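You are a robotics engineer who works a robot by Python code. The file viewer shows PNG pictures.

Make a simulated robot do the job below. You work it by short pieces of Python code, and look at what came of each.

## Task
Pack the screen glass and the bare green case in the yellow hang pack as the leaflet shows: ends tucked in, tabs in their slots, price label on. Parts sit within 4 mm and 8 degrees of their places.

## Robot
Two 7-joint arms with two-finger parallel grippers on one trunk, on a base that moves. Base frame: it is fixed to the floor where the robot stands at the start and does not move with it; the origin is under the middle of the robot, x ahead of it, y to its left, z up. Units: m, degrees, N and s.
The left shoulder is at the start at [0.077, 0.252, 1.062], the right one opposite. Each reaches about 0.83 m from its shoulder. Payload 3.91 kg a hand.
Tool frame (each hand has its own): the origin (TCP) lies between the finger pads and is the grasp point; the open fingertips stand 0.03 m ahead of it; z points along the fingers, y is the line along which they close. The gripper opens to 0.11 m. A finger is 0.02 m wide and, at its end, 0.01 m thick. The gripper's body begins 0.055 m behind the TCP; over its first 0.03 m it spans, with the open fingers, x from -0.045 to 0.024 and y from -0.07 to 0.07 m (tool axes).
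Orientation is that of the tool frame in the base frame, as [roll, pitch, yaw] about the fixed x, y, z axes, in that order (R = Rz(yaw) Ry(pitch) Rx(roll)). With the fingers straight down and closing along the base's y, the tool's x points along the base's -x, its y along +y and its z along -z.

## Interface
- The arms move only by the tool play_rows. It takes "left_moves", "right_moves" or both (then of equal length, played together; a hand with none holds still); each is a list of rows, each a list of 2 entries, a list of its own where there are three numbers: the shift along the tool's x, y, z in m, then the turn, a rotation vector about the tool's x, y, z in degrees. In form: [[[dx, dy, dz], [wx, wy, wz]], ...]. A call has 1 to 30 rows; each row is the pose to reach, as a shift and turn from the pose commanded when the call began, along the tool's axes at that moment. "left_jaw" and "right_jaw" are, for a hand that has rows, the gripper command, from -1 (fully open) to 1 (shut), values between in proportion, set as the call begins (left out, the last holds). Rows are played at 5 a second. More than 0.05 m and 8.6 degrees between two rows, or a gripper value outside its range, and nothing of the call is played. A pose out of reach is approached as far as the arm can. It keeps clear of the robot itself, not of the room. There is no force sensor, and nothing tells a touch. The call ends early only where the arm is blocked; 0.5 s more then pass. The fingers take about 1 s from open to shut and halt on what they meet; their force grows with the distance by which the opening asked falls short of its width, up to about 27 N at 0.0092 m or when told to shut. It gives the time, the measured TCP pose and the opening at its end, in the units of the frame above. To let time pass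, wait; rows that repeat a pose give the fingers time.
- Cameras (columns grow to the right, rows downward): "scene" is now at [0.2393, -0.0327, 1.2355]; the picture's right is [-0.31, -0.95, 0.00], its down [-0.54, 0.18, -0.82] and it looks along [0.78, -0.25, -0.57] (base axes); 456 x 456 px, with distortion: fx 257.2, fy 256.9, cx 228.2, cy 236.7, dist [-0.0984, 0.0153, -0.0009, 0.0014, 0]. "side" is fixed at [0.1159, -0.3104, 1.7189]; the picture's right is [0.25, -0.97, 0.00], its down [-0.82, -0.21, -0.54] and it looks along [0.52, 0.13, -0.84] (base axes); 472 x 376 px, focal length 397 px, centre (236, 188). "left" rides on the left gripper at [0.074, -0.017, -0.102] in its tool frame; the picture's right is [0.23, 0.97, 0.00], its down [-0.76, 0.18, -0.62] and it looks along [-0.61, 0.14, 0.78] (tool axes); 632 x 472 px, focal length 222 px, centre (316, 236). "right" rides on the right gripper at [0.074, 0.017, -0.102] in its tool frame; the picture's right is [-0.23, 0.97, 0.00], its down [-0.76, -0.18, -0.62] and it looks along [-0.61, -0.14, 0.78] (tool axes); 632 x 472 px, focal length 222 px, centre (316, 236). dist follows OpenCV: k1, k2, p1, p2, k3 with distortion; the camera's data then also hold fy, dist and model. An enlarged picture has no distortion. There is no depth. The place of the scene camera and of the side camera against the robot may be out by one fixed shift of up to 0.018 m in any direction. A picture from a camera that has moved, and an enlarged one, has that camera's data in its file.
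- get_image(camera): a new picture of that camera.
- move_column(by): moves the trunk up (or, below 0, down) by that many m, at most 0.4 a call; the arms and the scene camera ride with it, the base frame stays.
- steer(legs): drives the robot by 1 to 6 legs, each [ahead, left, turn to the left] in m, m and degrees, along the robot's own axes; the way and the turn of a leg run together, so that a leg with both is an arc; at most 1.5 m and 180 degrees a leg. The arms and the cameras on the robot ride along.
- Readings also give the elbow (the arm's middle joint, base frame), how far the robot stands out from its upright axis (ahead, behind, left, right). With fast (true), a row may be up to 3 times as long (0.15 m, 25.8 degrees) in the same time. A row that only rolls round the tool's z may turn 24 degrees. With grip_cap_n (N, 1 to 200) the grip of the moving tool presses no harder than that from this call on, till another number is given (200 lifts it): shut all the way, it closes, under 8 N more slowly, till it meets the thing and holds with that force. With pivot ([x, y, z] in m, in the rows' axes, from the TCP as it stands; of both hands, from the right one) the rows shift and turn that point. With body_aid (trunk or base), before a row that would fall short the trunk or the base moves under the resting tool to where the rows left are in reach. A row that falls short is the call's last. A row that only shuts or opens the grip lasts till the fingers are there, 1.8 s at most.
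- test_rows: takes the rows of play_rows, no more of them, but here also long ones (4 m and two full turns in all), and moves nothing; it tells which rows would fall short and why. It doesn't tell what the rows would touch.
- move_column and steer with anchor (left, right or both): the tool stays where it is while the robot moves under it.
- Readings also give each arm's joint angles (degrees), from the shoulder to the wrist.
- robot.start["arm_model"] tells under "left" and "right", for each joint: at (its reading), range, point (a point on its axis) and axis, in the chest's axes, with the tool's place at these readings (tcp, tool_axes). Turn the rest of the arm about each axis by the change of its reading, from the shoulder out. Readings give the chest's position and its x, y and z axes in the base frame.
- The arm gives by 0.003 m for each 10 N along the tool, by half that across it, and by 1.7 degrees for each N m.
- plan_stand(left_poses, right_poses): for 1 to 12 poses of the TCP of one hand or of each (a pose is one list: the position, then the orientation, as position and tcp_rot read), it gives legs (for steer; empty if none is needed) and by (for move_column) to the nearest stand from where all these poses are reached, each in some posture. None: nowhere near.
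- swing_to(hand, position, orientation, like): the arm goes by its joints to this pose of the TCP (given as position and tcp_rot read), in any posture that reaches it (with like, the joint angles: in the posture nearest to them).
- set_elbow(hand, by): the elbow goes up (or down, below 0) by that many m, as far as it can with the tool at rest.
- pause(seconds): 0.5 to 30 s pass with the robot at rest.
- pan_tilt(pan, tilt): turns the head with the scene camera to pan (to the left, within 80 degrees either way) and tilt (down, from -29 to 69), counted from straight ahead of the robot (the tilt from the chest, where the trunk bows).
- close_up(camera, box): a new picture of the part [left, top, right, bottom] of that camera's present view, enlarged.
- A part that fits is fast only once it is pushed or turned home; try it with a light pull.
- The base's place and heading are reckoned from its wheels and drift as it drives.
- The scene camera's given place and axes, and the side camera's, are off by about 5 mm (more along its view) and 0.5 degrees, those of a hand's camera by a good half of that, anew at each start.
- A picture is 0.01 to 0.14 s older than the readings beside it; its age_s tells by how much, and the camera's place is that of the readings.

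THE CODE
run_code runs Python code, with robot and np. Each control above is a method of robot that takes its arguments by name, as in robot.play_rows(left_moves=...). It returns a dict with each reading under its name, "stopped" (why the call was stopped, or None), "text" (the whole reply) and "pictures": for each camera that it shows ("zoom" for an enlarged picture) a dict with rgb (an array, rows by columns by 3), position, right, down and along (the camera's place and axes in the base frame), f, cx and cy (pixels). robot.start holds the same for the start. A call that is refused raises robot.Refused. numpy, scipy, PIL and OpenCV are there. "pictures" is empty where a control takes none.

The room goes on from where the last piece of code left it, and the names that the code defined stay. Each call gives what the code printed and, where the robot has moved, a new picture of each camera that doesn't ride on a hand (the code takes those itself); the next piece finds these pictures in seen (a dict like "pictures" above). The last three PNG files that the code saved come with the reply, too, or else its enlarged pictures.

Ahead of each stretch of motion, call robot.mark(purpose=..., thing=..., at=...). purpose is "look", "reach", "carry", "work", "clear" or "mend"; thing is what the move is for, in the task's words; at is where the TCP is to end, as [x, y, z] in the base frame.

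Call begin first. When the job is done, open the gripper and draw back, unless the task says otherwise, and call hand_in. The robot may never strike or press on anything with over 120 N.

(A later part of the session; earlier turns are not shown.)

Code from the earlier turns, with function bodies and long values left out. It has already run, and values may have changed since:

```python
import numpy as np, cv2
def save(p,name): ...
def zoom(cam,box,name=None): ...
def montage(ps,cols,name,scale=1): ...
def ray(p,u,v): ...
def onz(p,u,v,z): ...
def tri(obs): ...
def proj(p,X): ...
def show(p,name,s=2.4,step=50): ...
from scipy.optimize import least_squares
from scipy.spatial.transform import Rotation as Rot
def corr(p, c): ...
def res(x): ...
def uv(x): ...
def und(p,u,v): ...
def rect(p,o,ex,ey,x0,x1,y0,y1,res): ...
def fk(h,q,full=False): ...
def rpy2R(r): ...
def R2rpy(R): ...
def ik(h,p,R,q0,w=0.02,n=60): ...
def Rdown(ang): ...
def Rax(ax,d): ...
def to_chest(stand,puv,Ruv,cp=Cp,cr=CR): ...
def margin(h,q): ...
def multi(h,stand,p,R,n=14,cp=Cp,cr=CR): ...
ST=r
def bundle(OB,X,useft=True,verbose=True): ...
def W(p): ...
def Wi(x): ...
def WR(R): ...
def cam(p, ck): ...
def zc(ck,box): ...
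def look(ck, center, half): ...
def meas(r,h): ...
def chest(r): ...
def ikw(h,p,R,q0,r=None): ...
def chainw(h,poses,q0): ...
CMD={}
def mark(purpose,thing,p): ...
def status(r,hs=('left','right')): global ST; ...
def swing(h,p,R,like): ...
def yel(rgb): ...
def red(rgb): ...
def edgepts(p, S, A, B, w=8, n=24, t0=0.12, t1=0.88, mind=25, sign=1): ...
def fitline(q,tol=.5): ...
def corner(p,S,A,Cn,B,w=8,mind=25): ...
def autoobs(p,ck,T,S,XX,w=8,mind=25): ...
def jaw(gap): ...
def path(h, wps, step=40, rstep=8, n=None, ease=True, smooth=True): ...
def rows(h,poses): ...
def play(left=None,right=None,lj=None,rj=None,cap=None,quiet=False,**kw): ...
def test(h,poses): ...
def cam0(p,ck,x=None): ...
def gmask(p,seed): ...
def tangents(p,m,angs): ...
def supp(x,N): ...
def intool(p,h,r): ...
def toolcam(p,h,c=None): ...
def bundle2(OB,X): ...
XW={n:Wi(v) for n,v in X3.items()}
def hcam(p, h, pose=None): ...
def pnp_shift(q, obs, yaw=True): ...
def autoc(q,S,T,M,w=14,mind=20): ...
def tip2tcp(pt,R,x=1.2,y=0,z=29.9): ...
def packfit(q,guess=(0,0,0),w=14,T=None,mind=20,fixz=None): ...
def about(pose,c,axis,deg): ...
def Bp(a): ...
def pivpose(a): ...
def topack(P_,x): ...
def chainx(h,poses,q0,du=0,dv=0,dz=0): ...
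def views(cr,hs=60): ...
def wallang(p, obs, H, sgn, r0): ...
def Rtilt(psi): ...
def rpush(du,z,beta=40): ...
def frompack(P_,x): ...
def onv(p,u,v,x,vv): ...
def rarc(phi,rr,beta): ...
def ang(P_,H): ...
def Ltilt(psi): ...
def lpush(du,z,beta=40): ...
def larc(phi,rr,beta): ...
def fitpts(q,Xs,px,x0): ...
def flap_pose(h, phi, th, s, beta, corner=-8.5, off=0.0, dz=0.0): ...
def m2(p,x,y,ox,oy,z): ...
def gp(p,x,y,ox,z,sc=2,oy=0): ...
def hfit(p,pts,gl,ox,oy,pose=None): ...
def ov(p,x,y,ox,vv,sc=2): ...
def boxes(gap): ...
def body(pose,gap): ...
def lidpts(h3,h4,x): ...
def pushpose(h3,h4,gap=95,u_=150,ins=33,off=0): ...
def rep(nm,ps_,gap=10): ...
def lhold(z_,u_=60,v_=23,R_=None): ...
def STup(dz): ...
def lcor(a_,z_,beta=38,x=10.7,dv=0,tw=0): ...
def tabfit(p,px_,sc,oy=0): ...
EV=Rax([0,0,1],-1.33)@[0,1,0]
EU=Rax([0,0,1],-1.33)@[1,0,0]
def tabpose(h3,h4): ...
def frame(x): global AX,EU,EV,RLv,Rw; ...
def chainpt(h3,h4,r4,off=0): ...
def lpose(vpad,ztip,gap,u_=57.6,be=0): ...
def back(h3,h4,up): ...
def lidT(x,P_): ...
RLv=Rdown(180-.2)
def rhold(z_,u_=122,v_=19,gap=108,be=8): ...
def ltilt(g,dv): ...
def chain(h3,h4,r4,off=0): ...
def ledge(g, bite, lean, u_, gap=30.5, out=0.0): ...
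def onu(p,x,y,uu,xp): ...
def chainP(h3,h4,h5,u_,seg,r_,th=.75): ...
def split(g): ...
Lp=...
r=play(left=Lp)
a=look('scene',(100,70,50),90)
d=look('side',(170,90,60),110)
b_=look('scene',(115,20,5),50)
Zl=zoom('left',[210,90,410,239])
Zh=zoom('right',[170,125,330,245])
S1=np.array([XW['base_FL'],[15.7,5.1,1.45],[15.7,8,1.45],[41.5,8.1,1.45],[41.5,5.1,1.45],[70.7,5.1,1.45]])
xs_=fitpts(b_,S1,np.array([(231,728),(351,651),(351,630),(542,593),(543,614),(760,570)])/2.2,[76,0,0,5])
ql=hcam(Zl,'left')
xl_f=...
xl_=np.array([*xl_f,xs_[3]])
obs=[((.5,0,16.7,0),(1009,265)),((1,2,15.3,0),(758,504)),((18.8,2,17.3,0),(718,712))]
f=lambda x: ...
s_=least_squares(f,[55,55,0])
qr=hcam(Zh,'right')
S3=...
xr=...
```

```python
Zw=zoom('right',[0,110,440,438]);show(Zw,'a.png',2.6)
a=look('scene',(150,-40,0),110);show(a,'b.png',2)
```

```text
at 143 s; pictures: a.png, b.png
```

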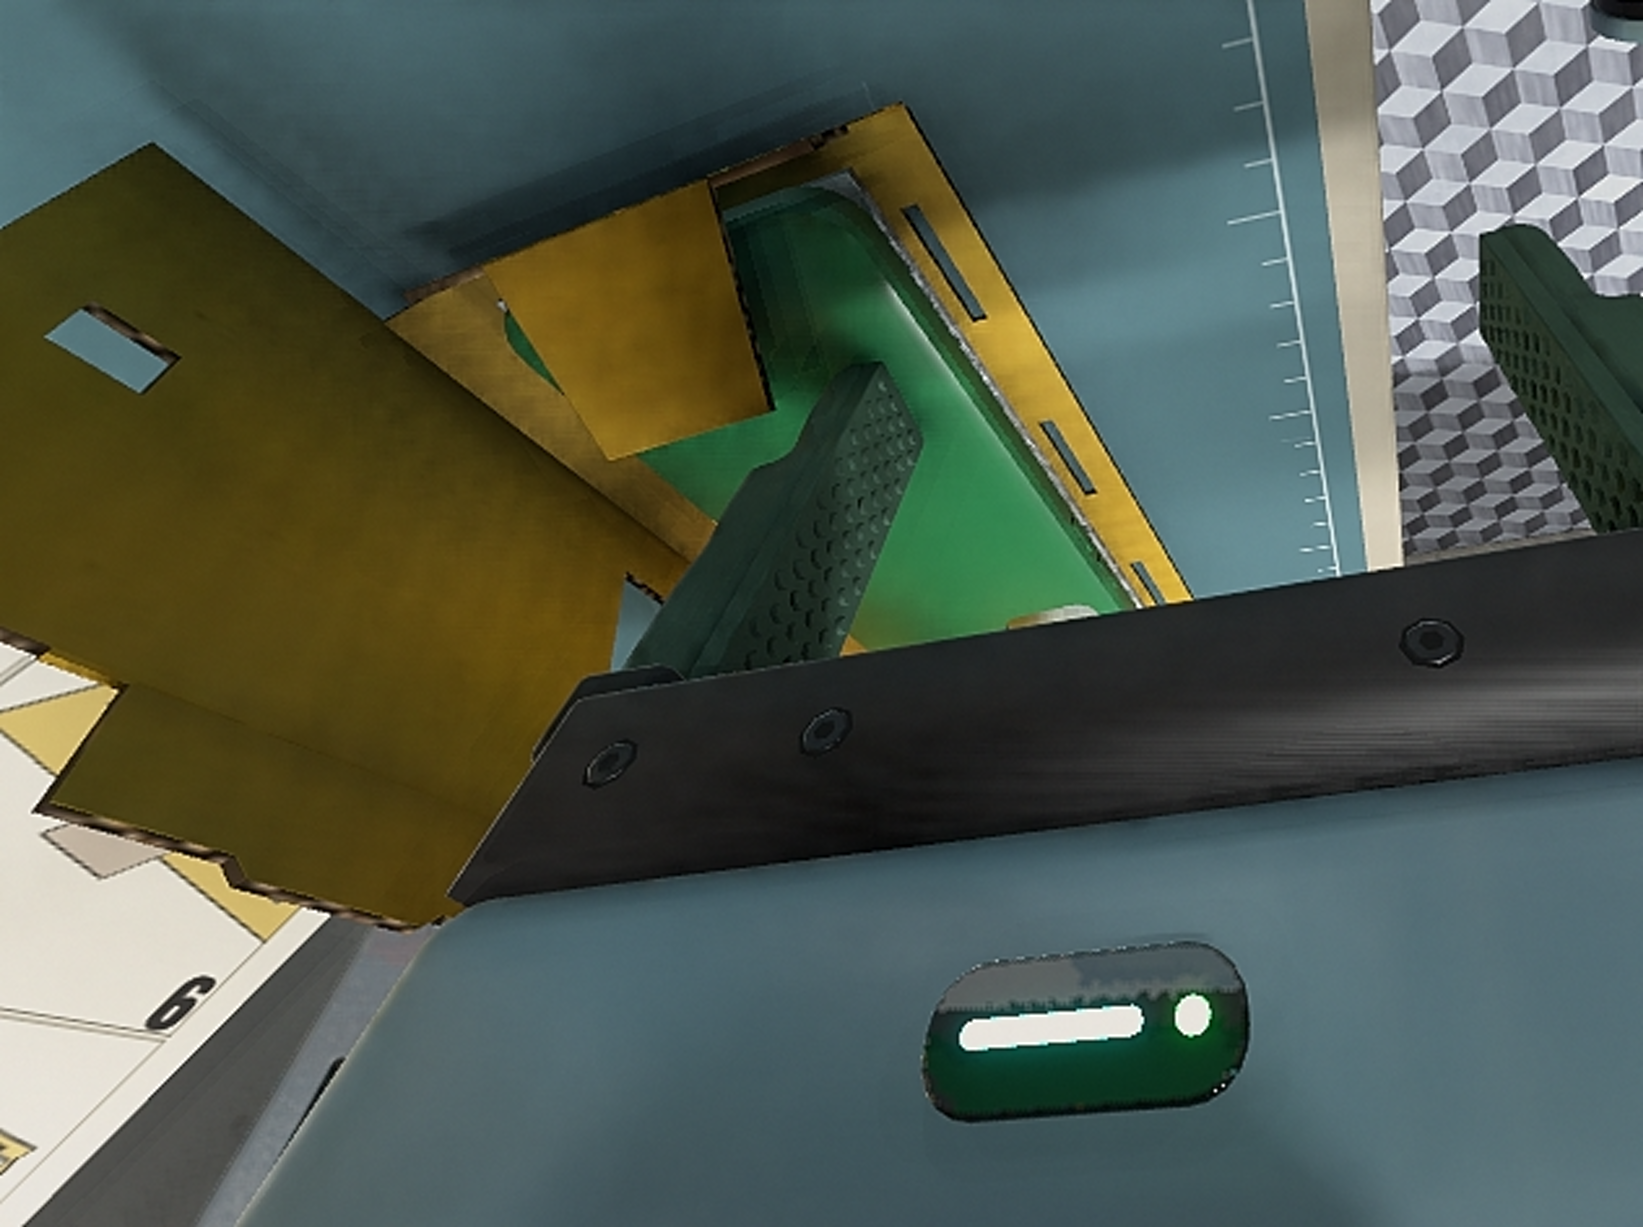

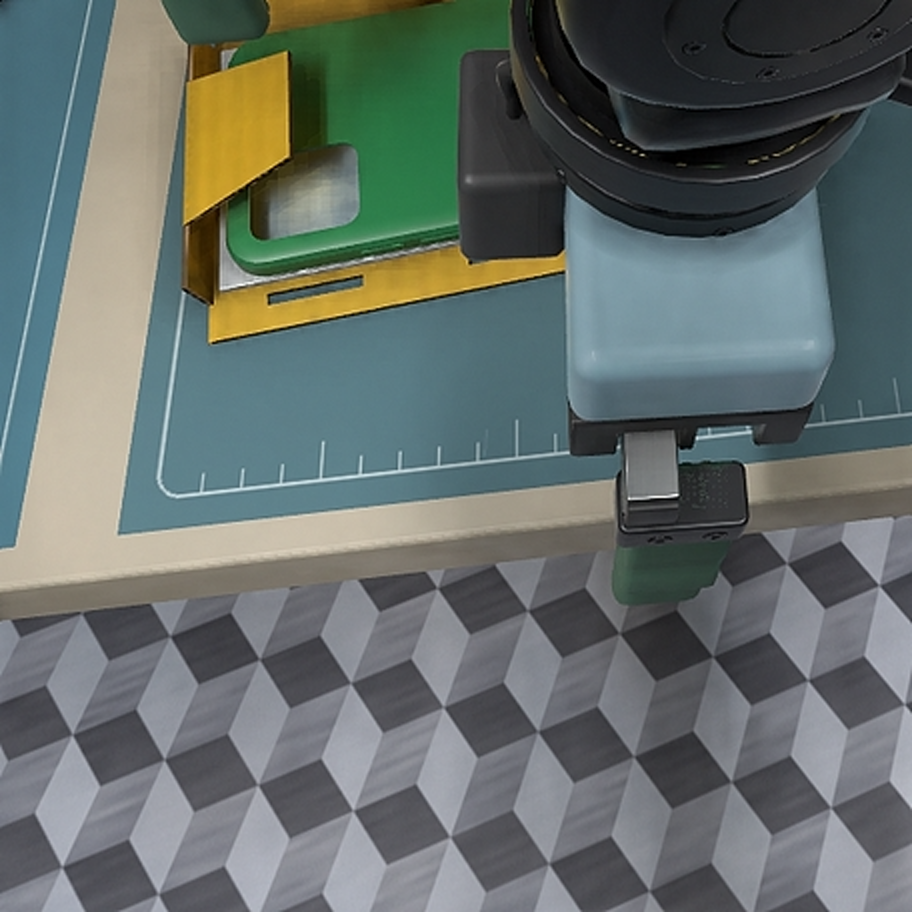

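```python
mR=meas(ST,'right');qr=hcam(Zw,'right',mR)
BP=np.array([XW['base_FR'],[151.6,8.1,1.45],[151.6,5.1,1.45],[125.7,5.1,1.45],[125.7,8.1,1.45],[96.5,8.1,1.45],[70.7,5.1,1.45],[41.5,8.1,1.45]])
bp=np.array([(902,104),(901,209),(918,204),(987,317),(972,322),(1038,424),(1097,491),(1130,565)])
obs=[((202.3,1,-.3),(152,144)),((166.7,1,86),(120,689)),((166.4,2,15.2),(50,806)),((107.4,1,18.4),(626,573)),((167,0,15.5),(386,321))]
def f(x):
    xp=np.array([x[0],x[1],x[2],x[3]]);q_=dict(qr);Rr=Rot.from_rotvec(np.radians([x[6],0,0])).as_matrix()
    P_=np.vstack([BP,[chainP(x[4],x[5],0,*k) for k,_ in obs]]);P_=(P_-[0,-2.3,0])@Rr.T+[0,-2.3,0]
    return np.append((proj(qr,frompack(P_,xp))*2.6-np.vstack([bp,[p_ for _,p_ in obs]])).ravel(),(x[3]-5.7)*10)
s_=least_squares(f,[73,3,0,5.7,45,66,0]);print(s_.x.round(1),s_.fun.round(0))
print('bench edge',onz(a,500/2,521/2,0).round(1),onz(a,800/2,484/2,0).round(1),onz(qr,1388/2.6,300/2.6,0).round(1))
pR,RR_=CMD['right'];cp_=pR+RR_@[10.7,-54,30.3];print('contact (cmd)',cp_.round(1),topack(cp_,xs_))
for ln in (0,10,15,18):
    p_,R_=about((pR,RR_),cp_+[0,0,4],EU,ln);B_=topack(body((p_+[0,0,5],R_),108),xs_)
    rr_=np.hypot(B_[:,1]-99,B_[:,2]-16);m_=rr_<105
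    q_,e_=ikw('right',p_,R_,np.array(ST['right_joint angles'],float))
    print(ln,'alpha',np.degrees(np.arctan2(B_[m_,2]-16,99-B_[m_,1])).max().round(0),'j4',q_[3].round(0),'front tip',(p_+R_@[0,54,30]).round(0))
```

```text
[72.6  3.  -0.1  5.8 40.4 72.2 -0.5] [ 1.  2. -0. -1. -2. -1.  0.  1.  2. -0.  1. -1. -0.  2. -1. -2.  1. -1.
  5. -1. -4.  1.  0.  0. -3.  0.  1.]
bench edge [156.8 -63.5   0. ] [233.  -62.8   0. ] [187.1 -64.9   0. ]
contact (cmd) [208.1  31.    7. ] [133.1  23.9   7.9]
0 alpha 57.0 j4 117.0 front tip [196. -77.   9.]
10 alpha 49.0 j4 123.0 front tip [196. -75. -10.]
15 alpha 44.0 j4 125.0 front tip [197. -73. -19.]
18 alpha 43.0 j4 127.0 front tip [197. -71. -24.]
at 143 s; pictures: none, as the robot has not moved
```

```python
pR,RR_=CMD['right'];cpr=cp_+[0,0,5.5]
def rlean(ln,dz): p_,R_=about((pR,RR_),cpr,EU,ln);return (p_+[0,0,dz],R_)
def ltip(v_,z_,u_=31.5,yaw=5.7,gap=30.9):
    R_=Rdown(180+yaw);return (frompack([u_,v_,z_],xl_)-R_@np.array([0,gap/2,30.3]),R_)
def lid_pt(h3,h4,r_=73.): P_=chainP(h3,h4,0,0,1,r_,-.75);return P_[1],P_[2]
print(np.round(lid_pt(40.4,72.2),1))
Lp=[CMD['left']]*2+[ltip(77.5,80.6,yaw=1),ltip(*lid_pt(46,71),yaw=3),ltip(*lid_pt(53,70),yaw=5),ltip(*lid_pt(60,69.5)),ltip(*lid_pt(63.5,69.5))]
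Rp_=[rlean(4,-2.5),rlean(10,-4.5),rlean(15,-5)]
print(np.array([p_[0] for p_ in Lp]).round(1))
mark('work','spine',Lp[-1][0])
r=play(left=Lp,right=Rp_)
print([l for l in r['text'].split('\n') if 'reach' in l or 'stop' in l])
Zw=zoom('right',[0,110,440,438]);show(Zw,'a.png',2.2);Zl=zoom('left',[210,90,450,269]);show(Zl,'b.png',2)
```

```text
[78.4 79.3]
[[100.6  60.  110.9]
 [100.6  60.  110.9]
 [101.   59.  111.2]
 [102.1  53.7 108.8]
 [103.5  45.5 106.4]
 [104.5  37.2 102.7]
 [104.9  32.9 100.2]]
left: [105.1  34.6 101.4] gap 30.6 dcmd [0.1 1.7 1.1] drot [0.2 0.1 0.2] q [ 144.   26. -117.  115.  106.  -68.   -4.]
right: [200.5 -27.3  26.3] gap 108.8 dcmd [-0.6  0.5  7.6] drot [2.2 0.2 0.2] q [ 134.   10. -117.  126.   68.  -62.   32.]
t 145.1 chest [0.3291, 0.1749, 1.1424]
[]
at 145 s; pictures: scene, side, a.png, b.png
```

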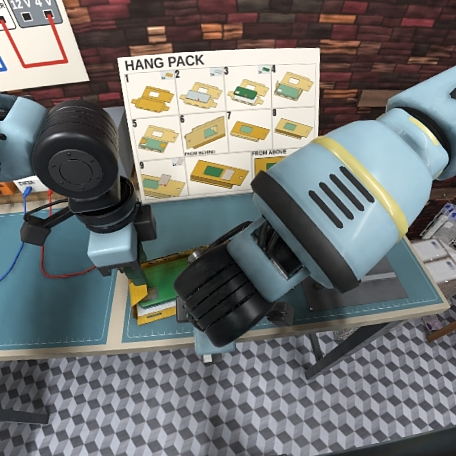

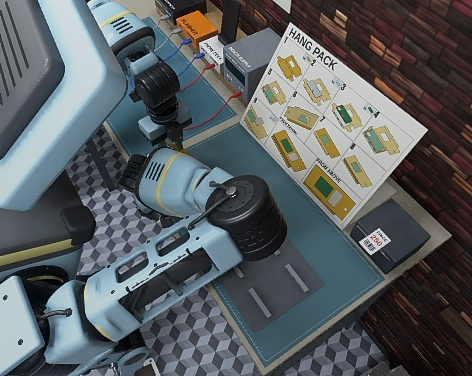

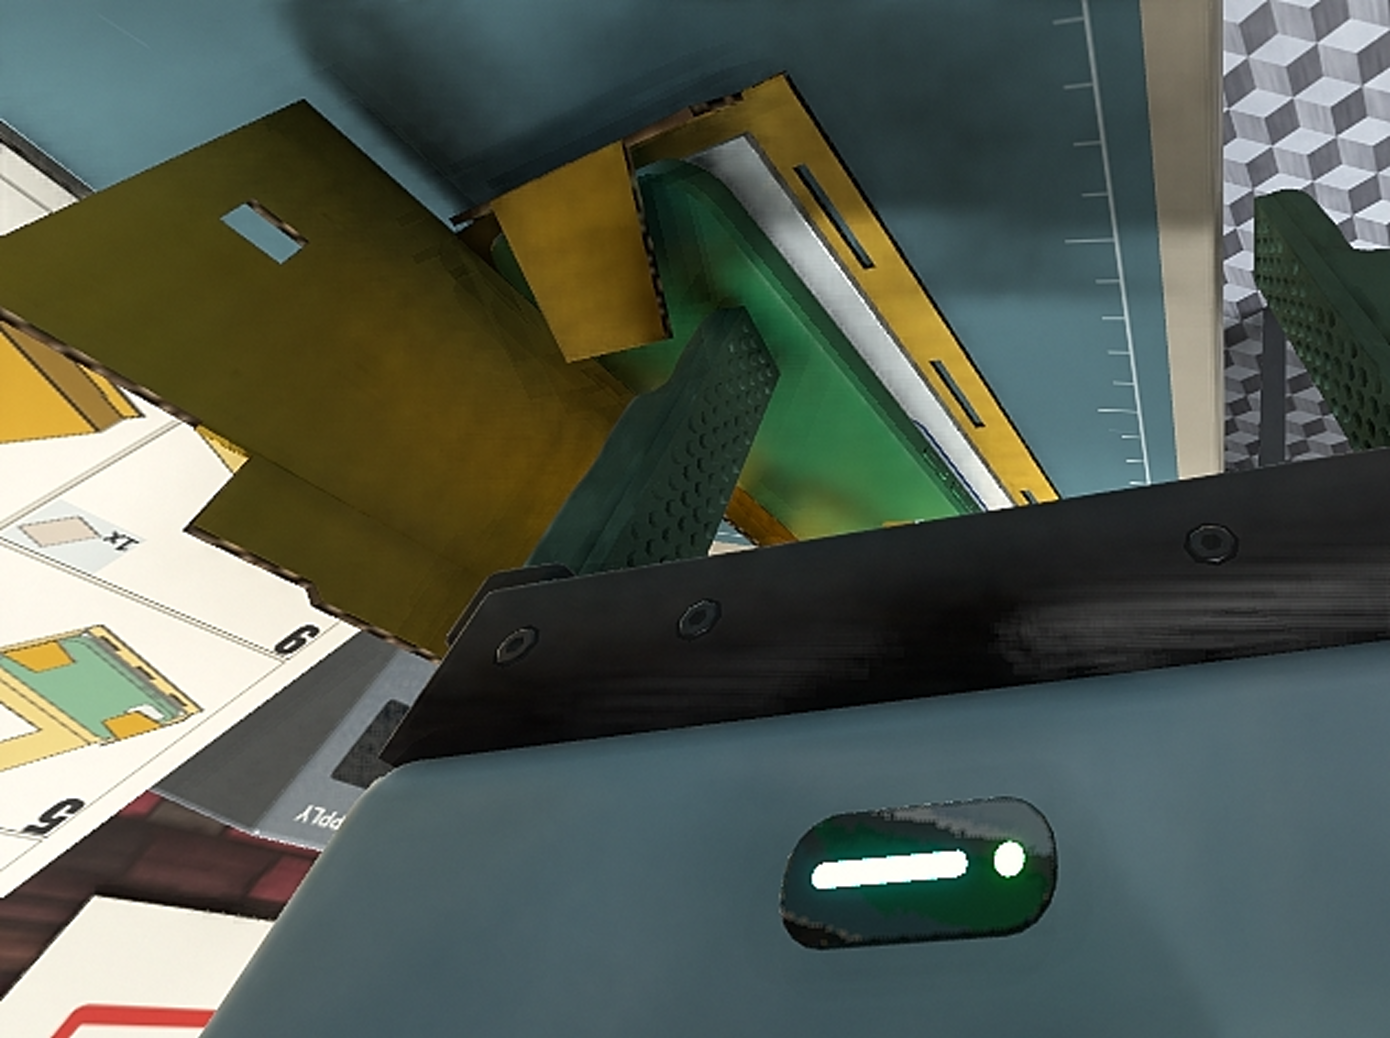

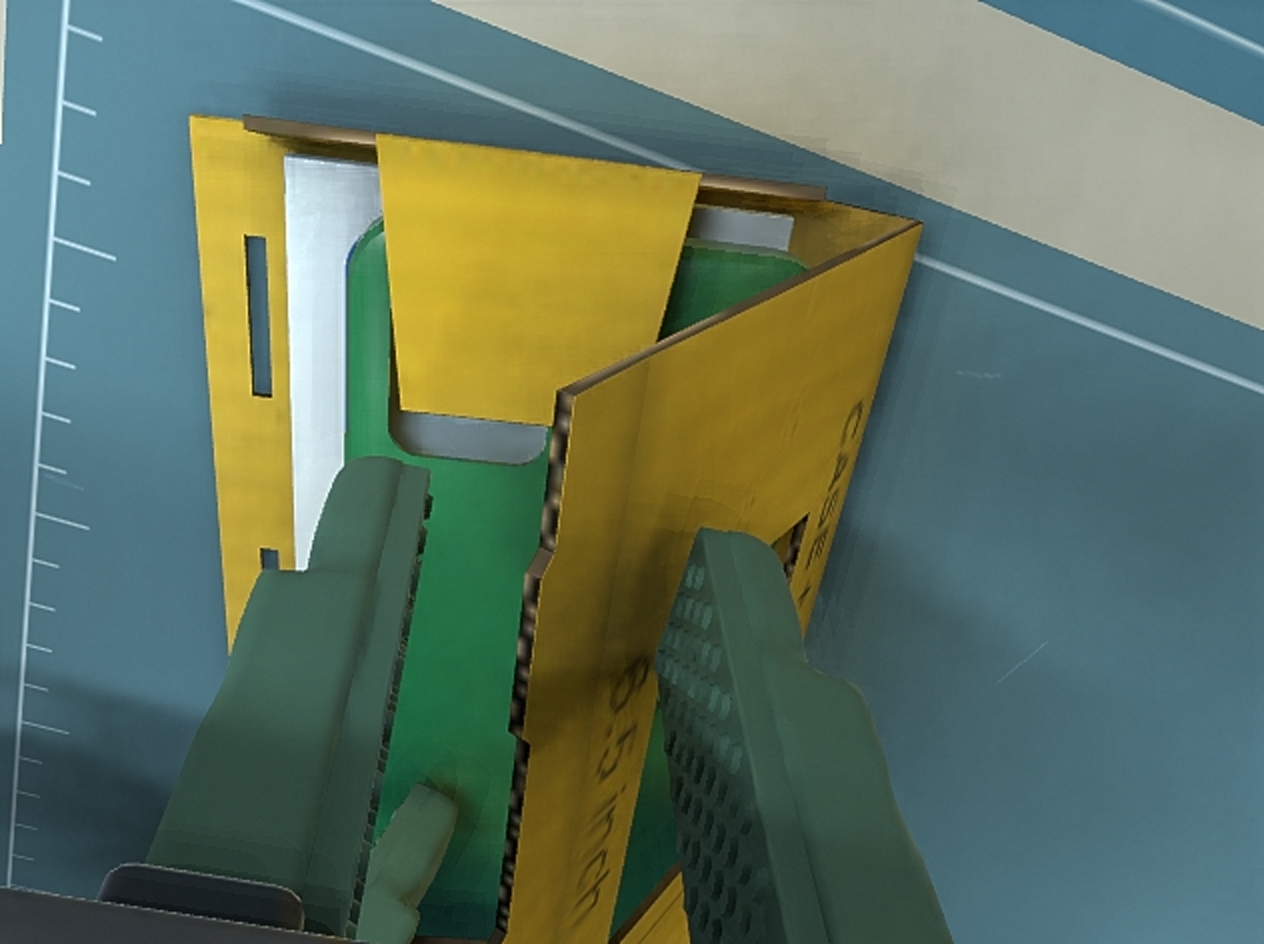

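```python
mR=meas(ST,'right');qr=hcam(Zw,'right',mR)
BP=np.array([XW['base_FR'],[151.6,8.1,1.45],[151.6,5.1,1.45],[125.7,5.1,1.45],[125.7,8.1,1.45],[96.5,8.1,1.45],[70.7,5.1,1.45],[41.5,8.1,1.45]])
bp=np.array([(783,74),(792,168),(805,163),(875,266),(862,269),(929,362),(985,425),(1020,492)])
obs=[((202.3,1,-.3),(303,100)),((166.7,1,86),(246,459)),((166.4,2,15.2),(194,524))]
def f(x):
    xp=np.array([x[0],x[1],x[2],x[3]]);Rr=Rot.from_rotvec(np.radians([x[6],0,0])).as_matrix()
    P_=np.vstack([BP,[chainP(x[4],x[5],0,*k) for k,_ in obs]]);P_=(P_-[0,-2.3,0])@Rr.T+[0,-2.3,0]
    return (proj(qr,frompack(P_,xp))*2.2-np.vstack([bp,[p_ for _,p_ in obs]])).ravel()
s_=least_squares(f,[73,-8,0,9,45,80,0]);print(s_.x.round(1),s_.fun.round(0));xr=s_.x[:4]
print('glass FR',topack(onz(qr,748/2.2,134/2.2,2.3+xr[2]),xr),'case front bottom',[topack(onz(qr,x_/2.2,y_/2.2,2.4+xr[2]),xr) for x_,y_ in [(760,219),(900,400),(975,510)]])
print('right pad tip',topack(mR[0]+mR[1]@[1,-54.4,30.3],xr))
b_=look('scene',(115,15,5),50);show(b_,'b.png',2.2)
d=look('side',(150,70,20),80);show(d,'a.png',2.5)
```

```text
[73.4 -8.4 -1.  12.3 23.8 98.4  0.5] [-1.  2.  1. -1. -1.  0.  0.  0.  2.  0. -0. -1.  0.  1. -0. -2. -1.  2.
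  4. -3. -4.  1.]
glass FR [160.6  12.    2.3] case front bottom [array([144.1,  23.6,   2.4]), array([85.3, 23.7,  2.4]), array([33.4, 27.5,  2.4])]
right pad tip [121.7  33.6  14.6]
at 145 s; pictures: b.png, a.png
```

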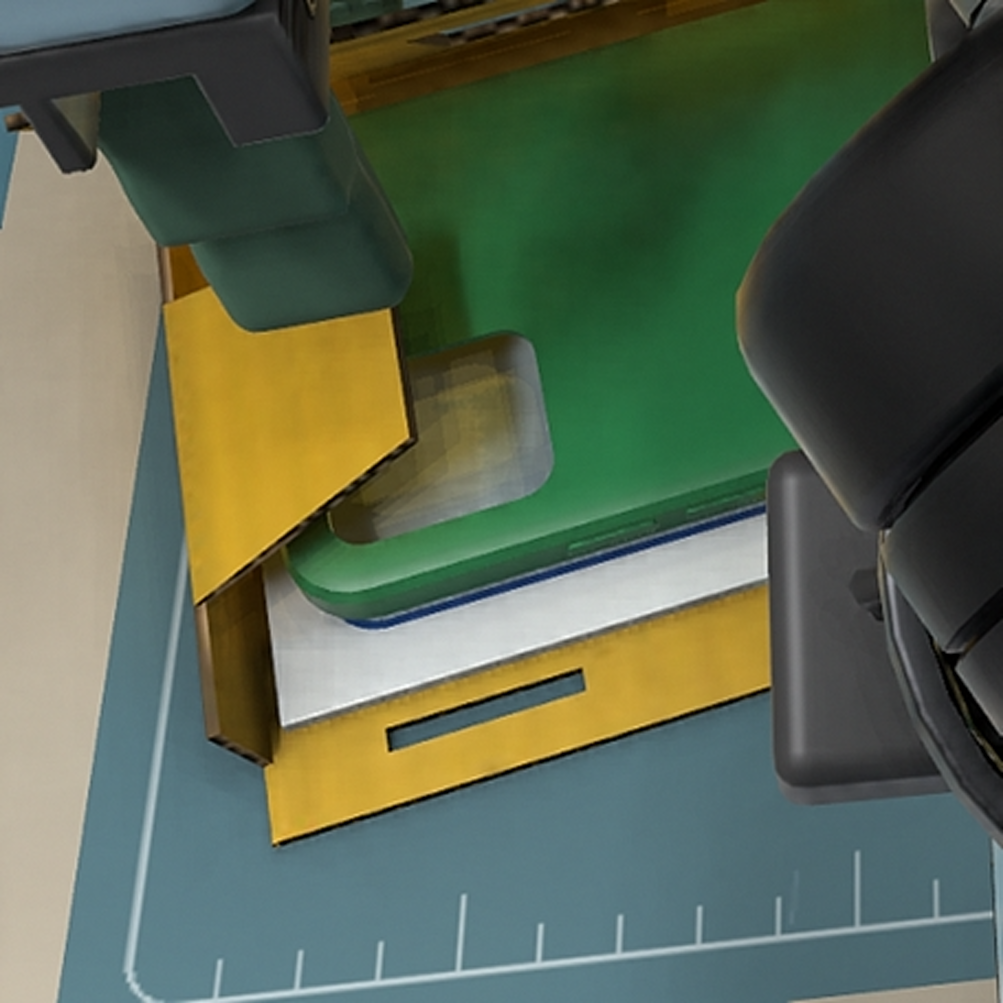

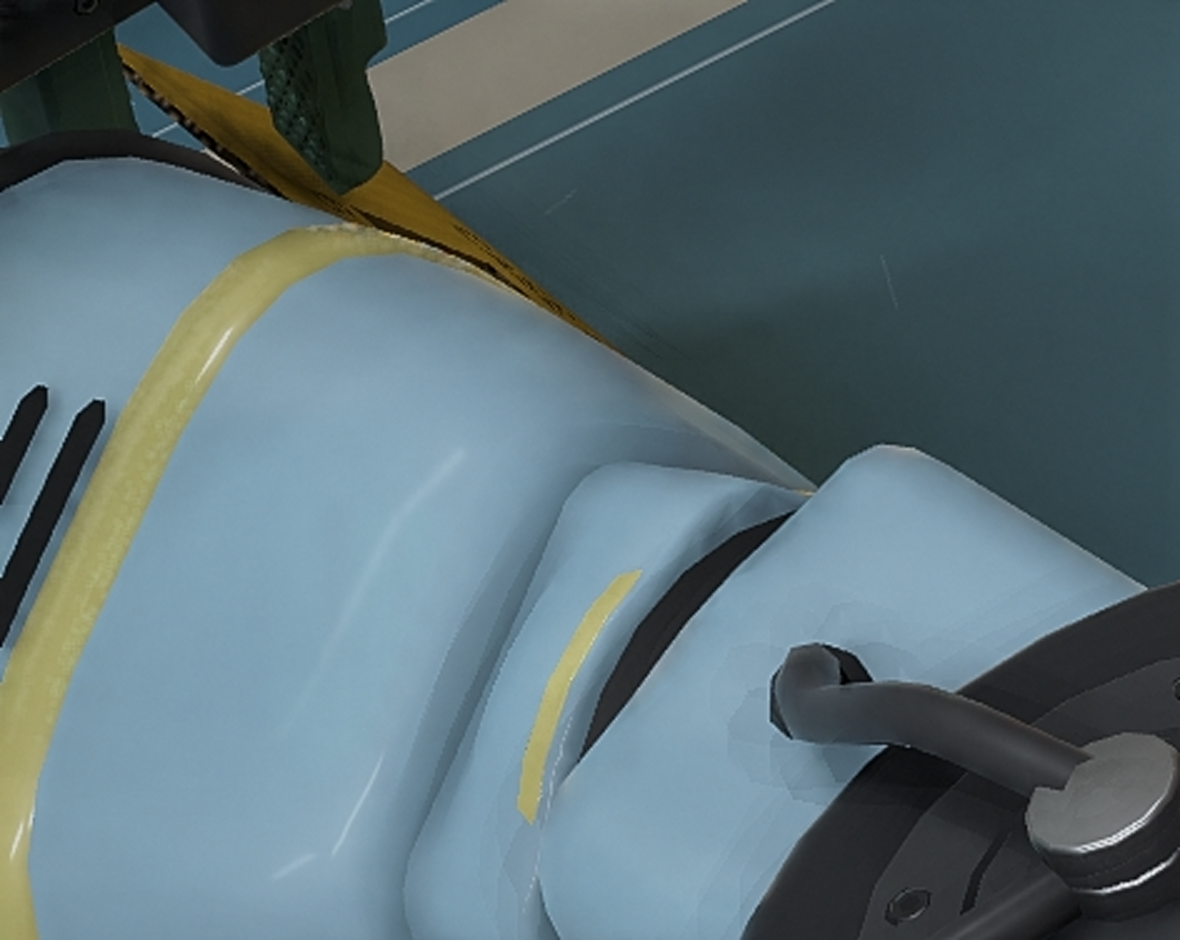

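```python
xs_=fitpts(b_,S1[:5],np.array([(274,843),(390,751),(387,731),(583,669),(585,690)])/2.2,[73,-9,0,12])
ql=hcam(Zl,'left');pxl=np.array([(190,116),(244,236),(265,237),(271,397),(253,395),(260,548)])/2
xl_=fitpts(ql,S1,pxl,[73,-9,0,12])
xl_=np.append(least_squares(lambda x:(proj(ql,frompack(S1,np.array([*x,12.3])))-pxl).ravel(),[73,-9,0]).x,12.3);print(xl_)
print('left pad tip',topack(CMD['left'][0]+CMD['left'][1]@[0,15.3,30.3],xl_))
print('case front (scene)',[topack(onz(b_,x_/2.2,y_/2.2,2.4+xs_[2]),xs_) for x_,y_ in [(400,613),(760,506)]],'glass',topack(onz(b_,281/2.2,729/2.2,1.45+xs_[2]),xs_),'hole R',topack(onz(b_,549/2.2,430/2.2,13.3+xs_[2]),xs_))
print('wall top',onv(b_,208/2.2,738/2.2,xs_,8.3),onv(b_,266/2.2,762/2.2,xs_,8.3))
def lsq(vmid,u_=2.5,z_=2.6,be=42,xp=None,roll=0):
    xp=xl_ if xp is None else xp
    Ry=Rax([0,0,1],xp[3]);R_=Ry@Rax([1,0,0],roll)@Rax([0,1,0],-be)@Rdown(180)
    return (frompack([u_,vmid,z_],xp*[1,1,0,1])-R_@np.array([10.7,0,30.3]),R_)
print(lsq(58)[1][:,2],lsq(58)[0])
chainw('left',[('sq',*lsq(58)),('sq0',*lsq(51,xp=np.array([75,10,0,0.])))],ST['left_joint angles'])
B_=body(lsq(58),110);print('lowest body',B_[4*168:,2].min().round(0),B_[4*168:][B_[4*168:,2].argmin()].round(0))
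```

```text
[ 73.44 -10.75  -0.11  12.12] res 0.5
[ 72.96 -11.02   0.01  11.87] res 0.9
[ 72.6235 -10.7127  -0.2038  12.3   ]
left pad tip [34.  69.9 70.1]
case front (scene) [array([19.6, 23.2,  2.4]), array([68.4, 23.1,  2.4])] glass [ 2.6 12.6  1.5] hole R [44.1 37.6 13.3]
wall top [-3.5  8.3 14.1] [0.4 8.3 2.3]
[ 0.6538  0.1425 -0.7431] [63.1365 27.169  32.277 ]
left sq         [102.  61. -92. 126.  87. -41. -18.] err 0.0000 marg 18 elbow [-326. -149.  225.]
left sq0        [ 95.  55. -80. 113. 102. -53. -42.] err 0.0000 marg 31 elbow [-305. -128.  197.]
lowest body 32.0 [-53. -39.  32.]
at 145 s; pictures: none, as the robot has not moved
```

```python
def ltip(v_,z_,u_=34,yaw=8,gap=30.6):
    R_=Rdown(180+yaw);return (frompack([u_,v_,z_],xl_)-R_@np.array([0,gap/2,30.3]),R_)
pR,RR_=CMD['right']
Lp=[ltip(76,73.5,yaw=6),ltip(90,79,yaw=7),ltip(106,82),ltip(116,82,28),ltip(117,82,2),ltip(112,80,-18)]
Rp_=[(pR,RR_),(pR+[0,0,2],RR_),(pR+[0,0,5],RR_),(pR+[0,0,7],RR_)]
mark('mend','spine',Lp[-1][0])
r=play(left=Lp,right=Rp_,quiet=True)
wp=[lsq(82,-30,58,12),lsq(64,-24,32,31),lsq(60.5,-12,17,42)]
Lp=path('left',wp,step=30,rstep=8.2);test('left',Lp+[lsq(60.5)])
r=play(left=Lp,lj=jaw(110),cap=200)
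print([l for l in r['text'].split('\n') if 'reach' in l or 'stop' in l])
Zl=zoom('left',[130,60,510,344]);show(Zl,'a.png',2.3);b_=look('scene',(110,45,20),80);show(b_,'b.png',2.2)
```

```text
left: [ 45.2  63.1 109.3] gap 30.9 dcmd [-0.6  0.1 -0.8] drot [-0.  -0.   0.2] q [ 144.   35. -120.  113.  107.  -70.  -13.]
right: [200.6 -26.4  29.1] gap 108.5 dcmd [-0.6  1.4  3.4] drot [0.9 0.2 0.2] q [ 133.   10. -117.  126.   69.  -61.   31.]
t 146.7 chest [0.3289, 0.1744, 1.1424]
every row is in reach
left: [48.6 26.1 46.7] gap 109.9 dcmd [ 0.2 -0.4  0. ] drot [-0.3  0.   0.2] q [ 130.   61. -121.  127.   99.  -30.  -22.]
right: [200.8 -26.7  29.1] gap 108.4 dcmd [-0.3  1.1  3.4] drot [0.9 0.2 0.2] q [ 134.   11. -116.  126.   70.  -62.   30.]
t 149.2 chest [0.3289, 0.1736, 1.1391]
[]
at 149 s; pictures: scene, side, a.png, b.png
```

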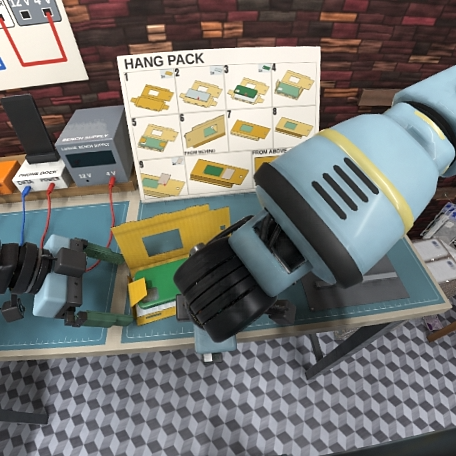

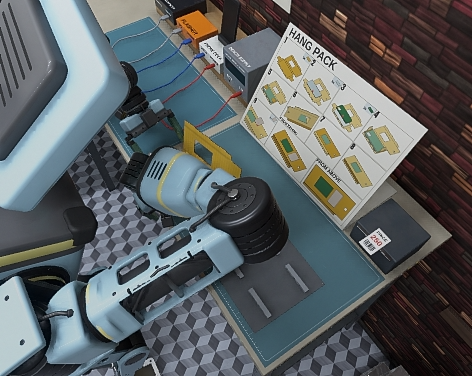

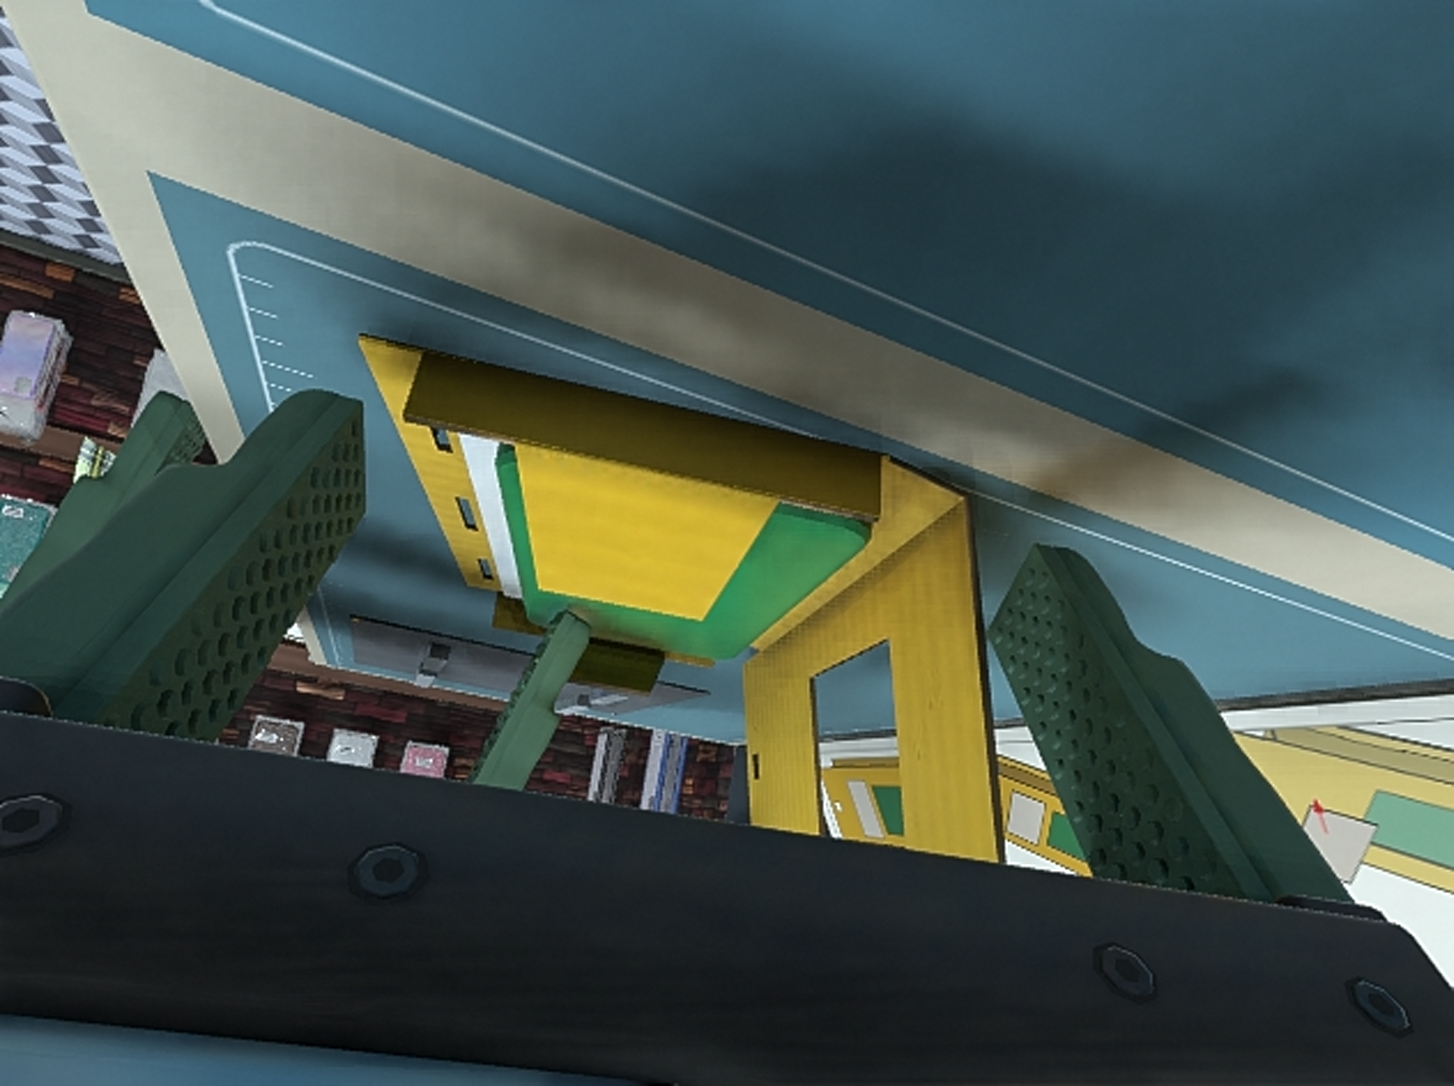

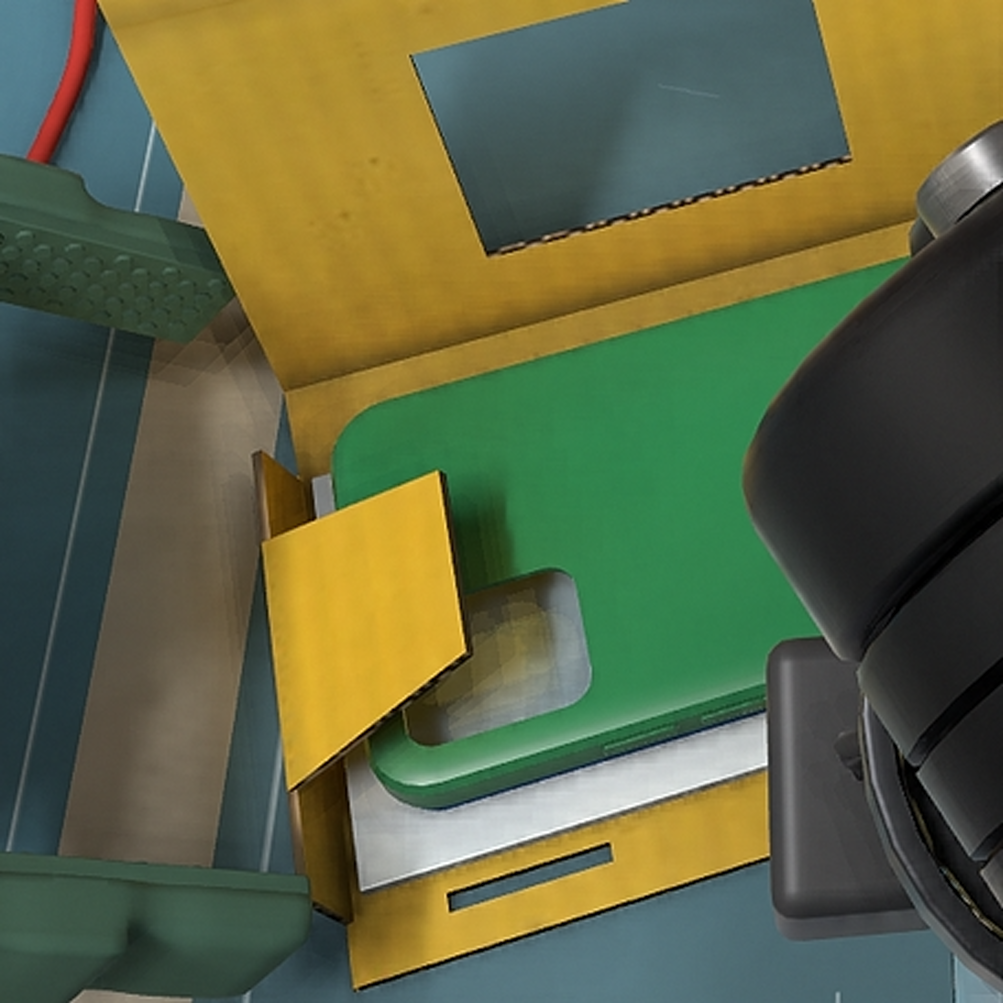

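```python
xs_=fitpts(b_,S1[:5],np.array([(356,989),(452,911),(448,894),(610,843),(613,860)])/2.2,[73,-9,0,12])
ql=hcam(Zl,'left')
BPl=np.array([[.3,-2.4,1.45],[15.7,5.1,1.45],[41.5,8.1,1.45],[70.7,5.1,1.45],[96.5,8.1,1.45],[125.7,5.1,1.45],[151.6,8.1,1.45],[.2,92.6,.75]])
pxl=np.array([(359,338),(431,427),(453,452),(455,497),(478,532),(477,559),(495,582),(891,458)])/2.3
obs=[((.4,0,16.7,0),(969,498)),((202.3,1,-.3,.75),(744,660)),((107.4,1,18.4,.75),(812,677)),((41.8,1,18.4,.75),(890,638))]
def f(x):
    P_=np.vstack([BPl,[chainP(x[4],x[5],0,*k) for k,_ in obs]])
    return np.append((proj(ql,frompack(P_,x[:4]))-np.vstack([pxl,np.array([p_ for _,p_ in obs])/2.3])).ravel(),(x[3]-xs_[3])*2)
s_=least_squares(f,[73,-10,0,12,15,65],loss='soft_l1');print(s_.x.round(1),(s_.fun*2.3).round(0));xl_=s_.x[:4]
pL,RL_=CMD['left']
print('pads',topack(pL+RL_@[10.7,-55,30.3],xl_),topack(pL+RL_@[10.7,55,30.3],xl_),'H4',chainP(*s_.x[4:],0,0,0,16.7,0).round(1))
print('wall top front',onv(ql,405/2.3,419/2.3,xl_,8.3),'rear',onv(ql,879/2.3,520/2.3,xl_,90.5))
```

```text
[ 72.96 -10.38  -0.88  12.55] res 0.7
[73.7 -9.8  0.1 12.4 15.5 63.3] [  0.   6. -11. -31.   0.   2.   1.   0.   0.  -1.   1.  -1.  -1.  -2.
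  -1.   0.   1.   1.   0.   4.  -1.  -1.   1.  -1.  -1.]
pads [-13.3   5.   16.9] [-13.1 115.   16.9] H4 [  0.  109.1   5.2]
wall top front [-2.8  8.3 14.1] rear [-4.  90.5 14.8]
at 149 s; pictures: none, as the robot has not moved
```

```python
Lp=[lsq(61.2,-5,10),lsq(61.2,1,4.5),lsq(61.2,3,2.8)]
mark('reach','spine',Lp[-1][0])
r=play(left=Lp,quiet=True)
Zl0=zoom('left',[180,130,460,339])
r=play(left=[lsq(60,3,2.8),lsq(58.8,3,2.8),lsq(58.5,3,2.8,roll=.8),lsq(58.5,3,2.8,roll=1)],lj=jaw(97),cap=9)
Zl=zoom('left',[180,130,460,339]);montage([Zl0,Zl],1,'a.png',1.7);b_=look('scene',(110,45,20),80);show(b_,'b.png',2.2)
```

```text
left: [63.9 31.4 32.1] gap 109.9 dcmd [-0.1  0.2 -0.4] drot [-0.4  0.   0. ] q [ 128.   57. -121.  125.   95.  -28.  -19.]
t 150.8 chest [0.3289, 0.1737, 1.1391]
left: [64.9 27.6 32.3] gap 99.9 dcmd [ 0.2 -0.4 -0.2] drot [-0.2 -0.3  0.2] q [ 128.   58. -122.  127.   92.  -27.  -16.]
right: [200.7 -26.8  29.1] gap 108.4 dcmd [-0.4  1.   3.4] drot [0.9 0.2 0.2] q [ 134.   11. -116.  126.   70.  -62.   30.]
t 152.0 chest [0.3287, 0.1737, 1.1391]
at 152 s; pictures: scene, side, a.png, b.png
```

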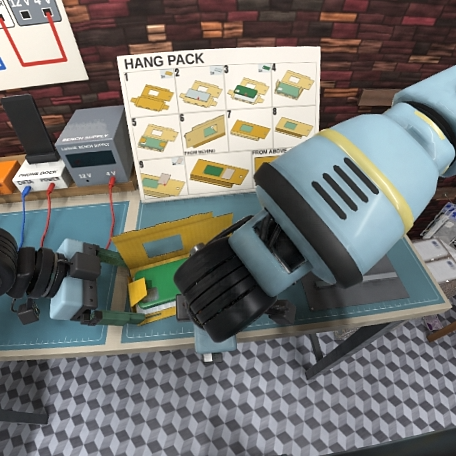

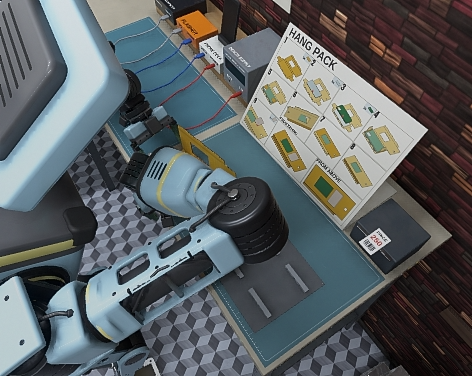

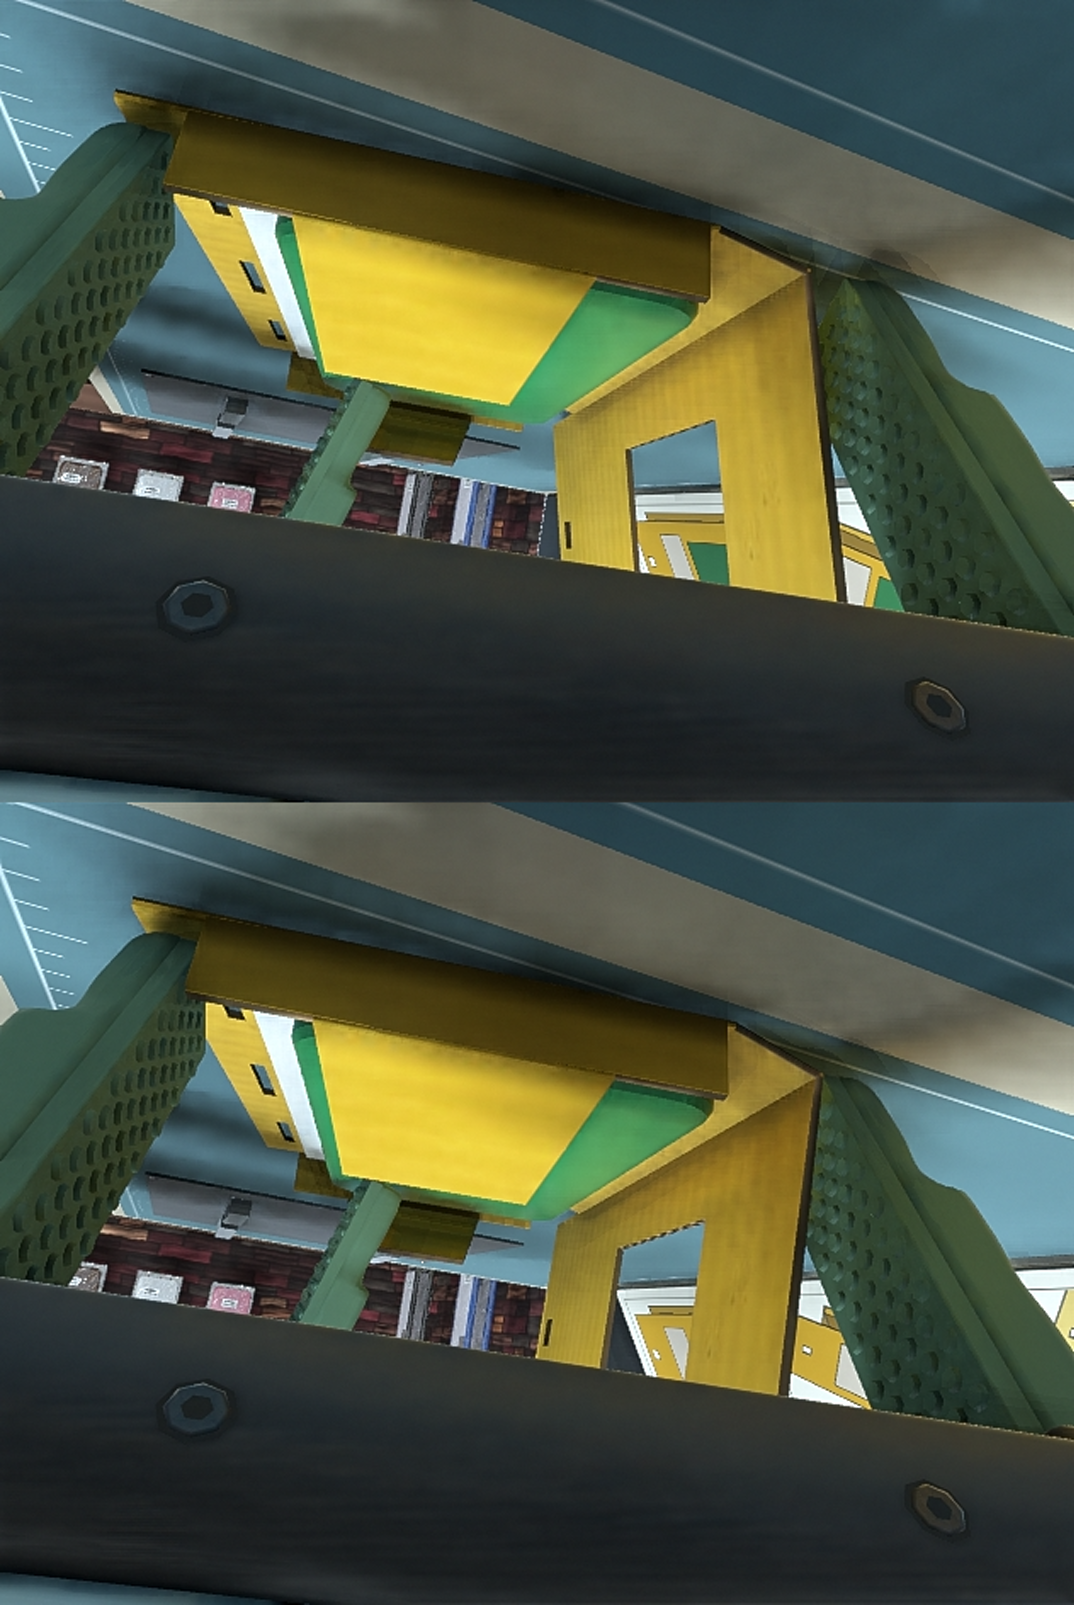

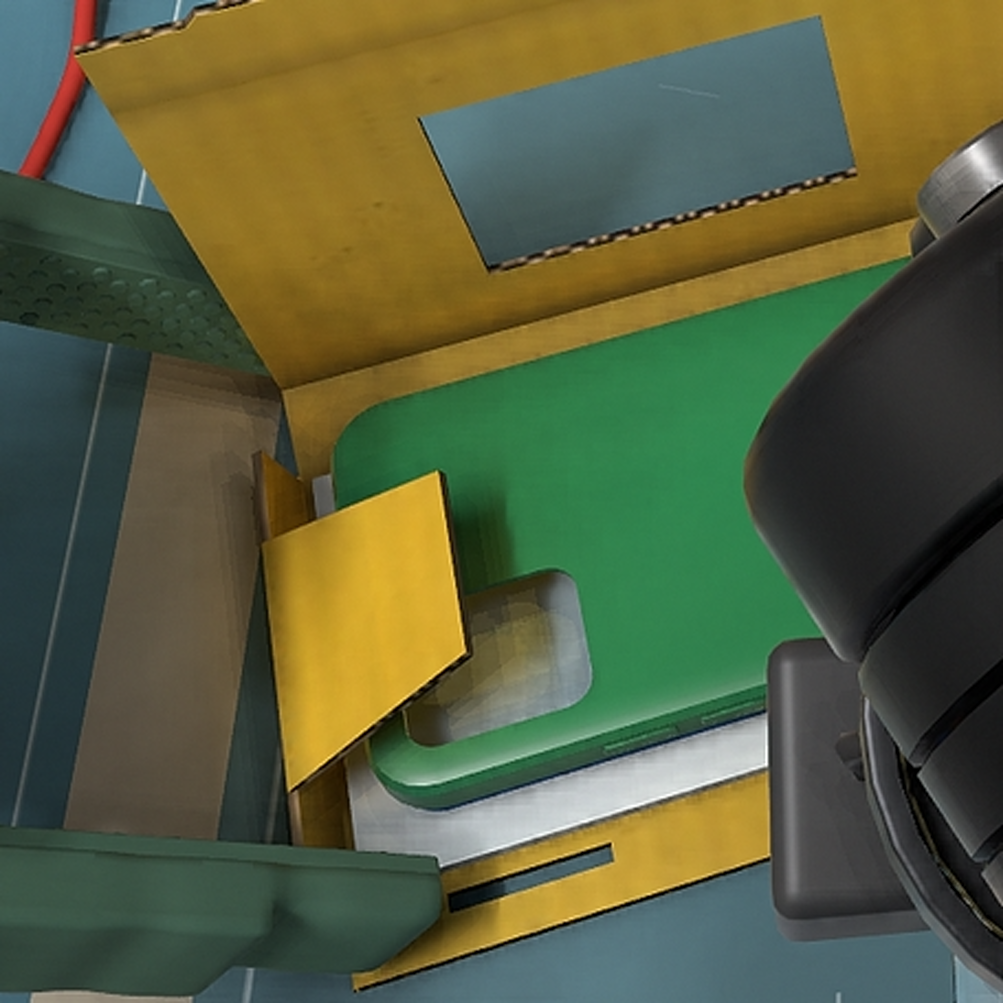

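```python
frame(np.array([0,0,0,12.4]));EVp=EV.copy();EUp=EU.copy()
pR,RR_=CMD['right'];cpr=pR+RR_@[10.7,-54.2,30.3]+[0,0,3.5]
def rdrag(dd,un): p_,R_=about((pR,RR_),cpr,np.array([1,0,0.]),-un);return (p_-EVp*dd,R_)
Rp_=[rdrag(1.5,1.5),rdrag(4.5,4),rdrag(7.5,6.5),rdrag(9.5,7)]
mark('mend','the case',Rp_[-1][0])
r=play(right=Rp_)
b_=look('scene',(115,15,5),50);show(b_,'b.png',2.2);Zh=zoom('right',[170,125,370,275]);show(Zh,'a.png',2)
```

```text
left: [64.9 27.6 32.3] gap 99.9 dcmd [ 0.2 -0.4 -0.2] drot [-0.3 -0.4  0.2] q [ 128.   58. -122.  127.   92.  -27.  -16.]
right: [203.6 -35.3  35.8] gap 108.5 dcmd [ 0.4 -0.2  2.9] drot [0.9 0.2 0.1] q [ 134.   13. -114.  125.   80.  -60.   24.]
t 153.1 chest [0.3289, 0.1737, 1.1391]
at 153 s; pictures: scene, side, b.png, a.png
```

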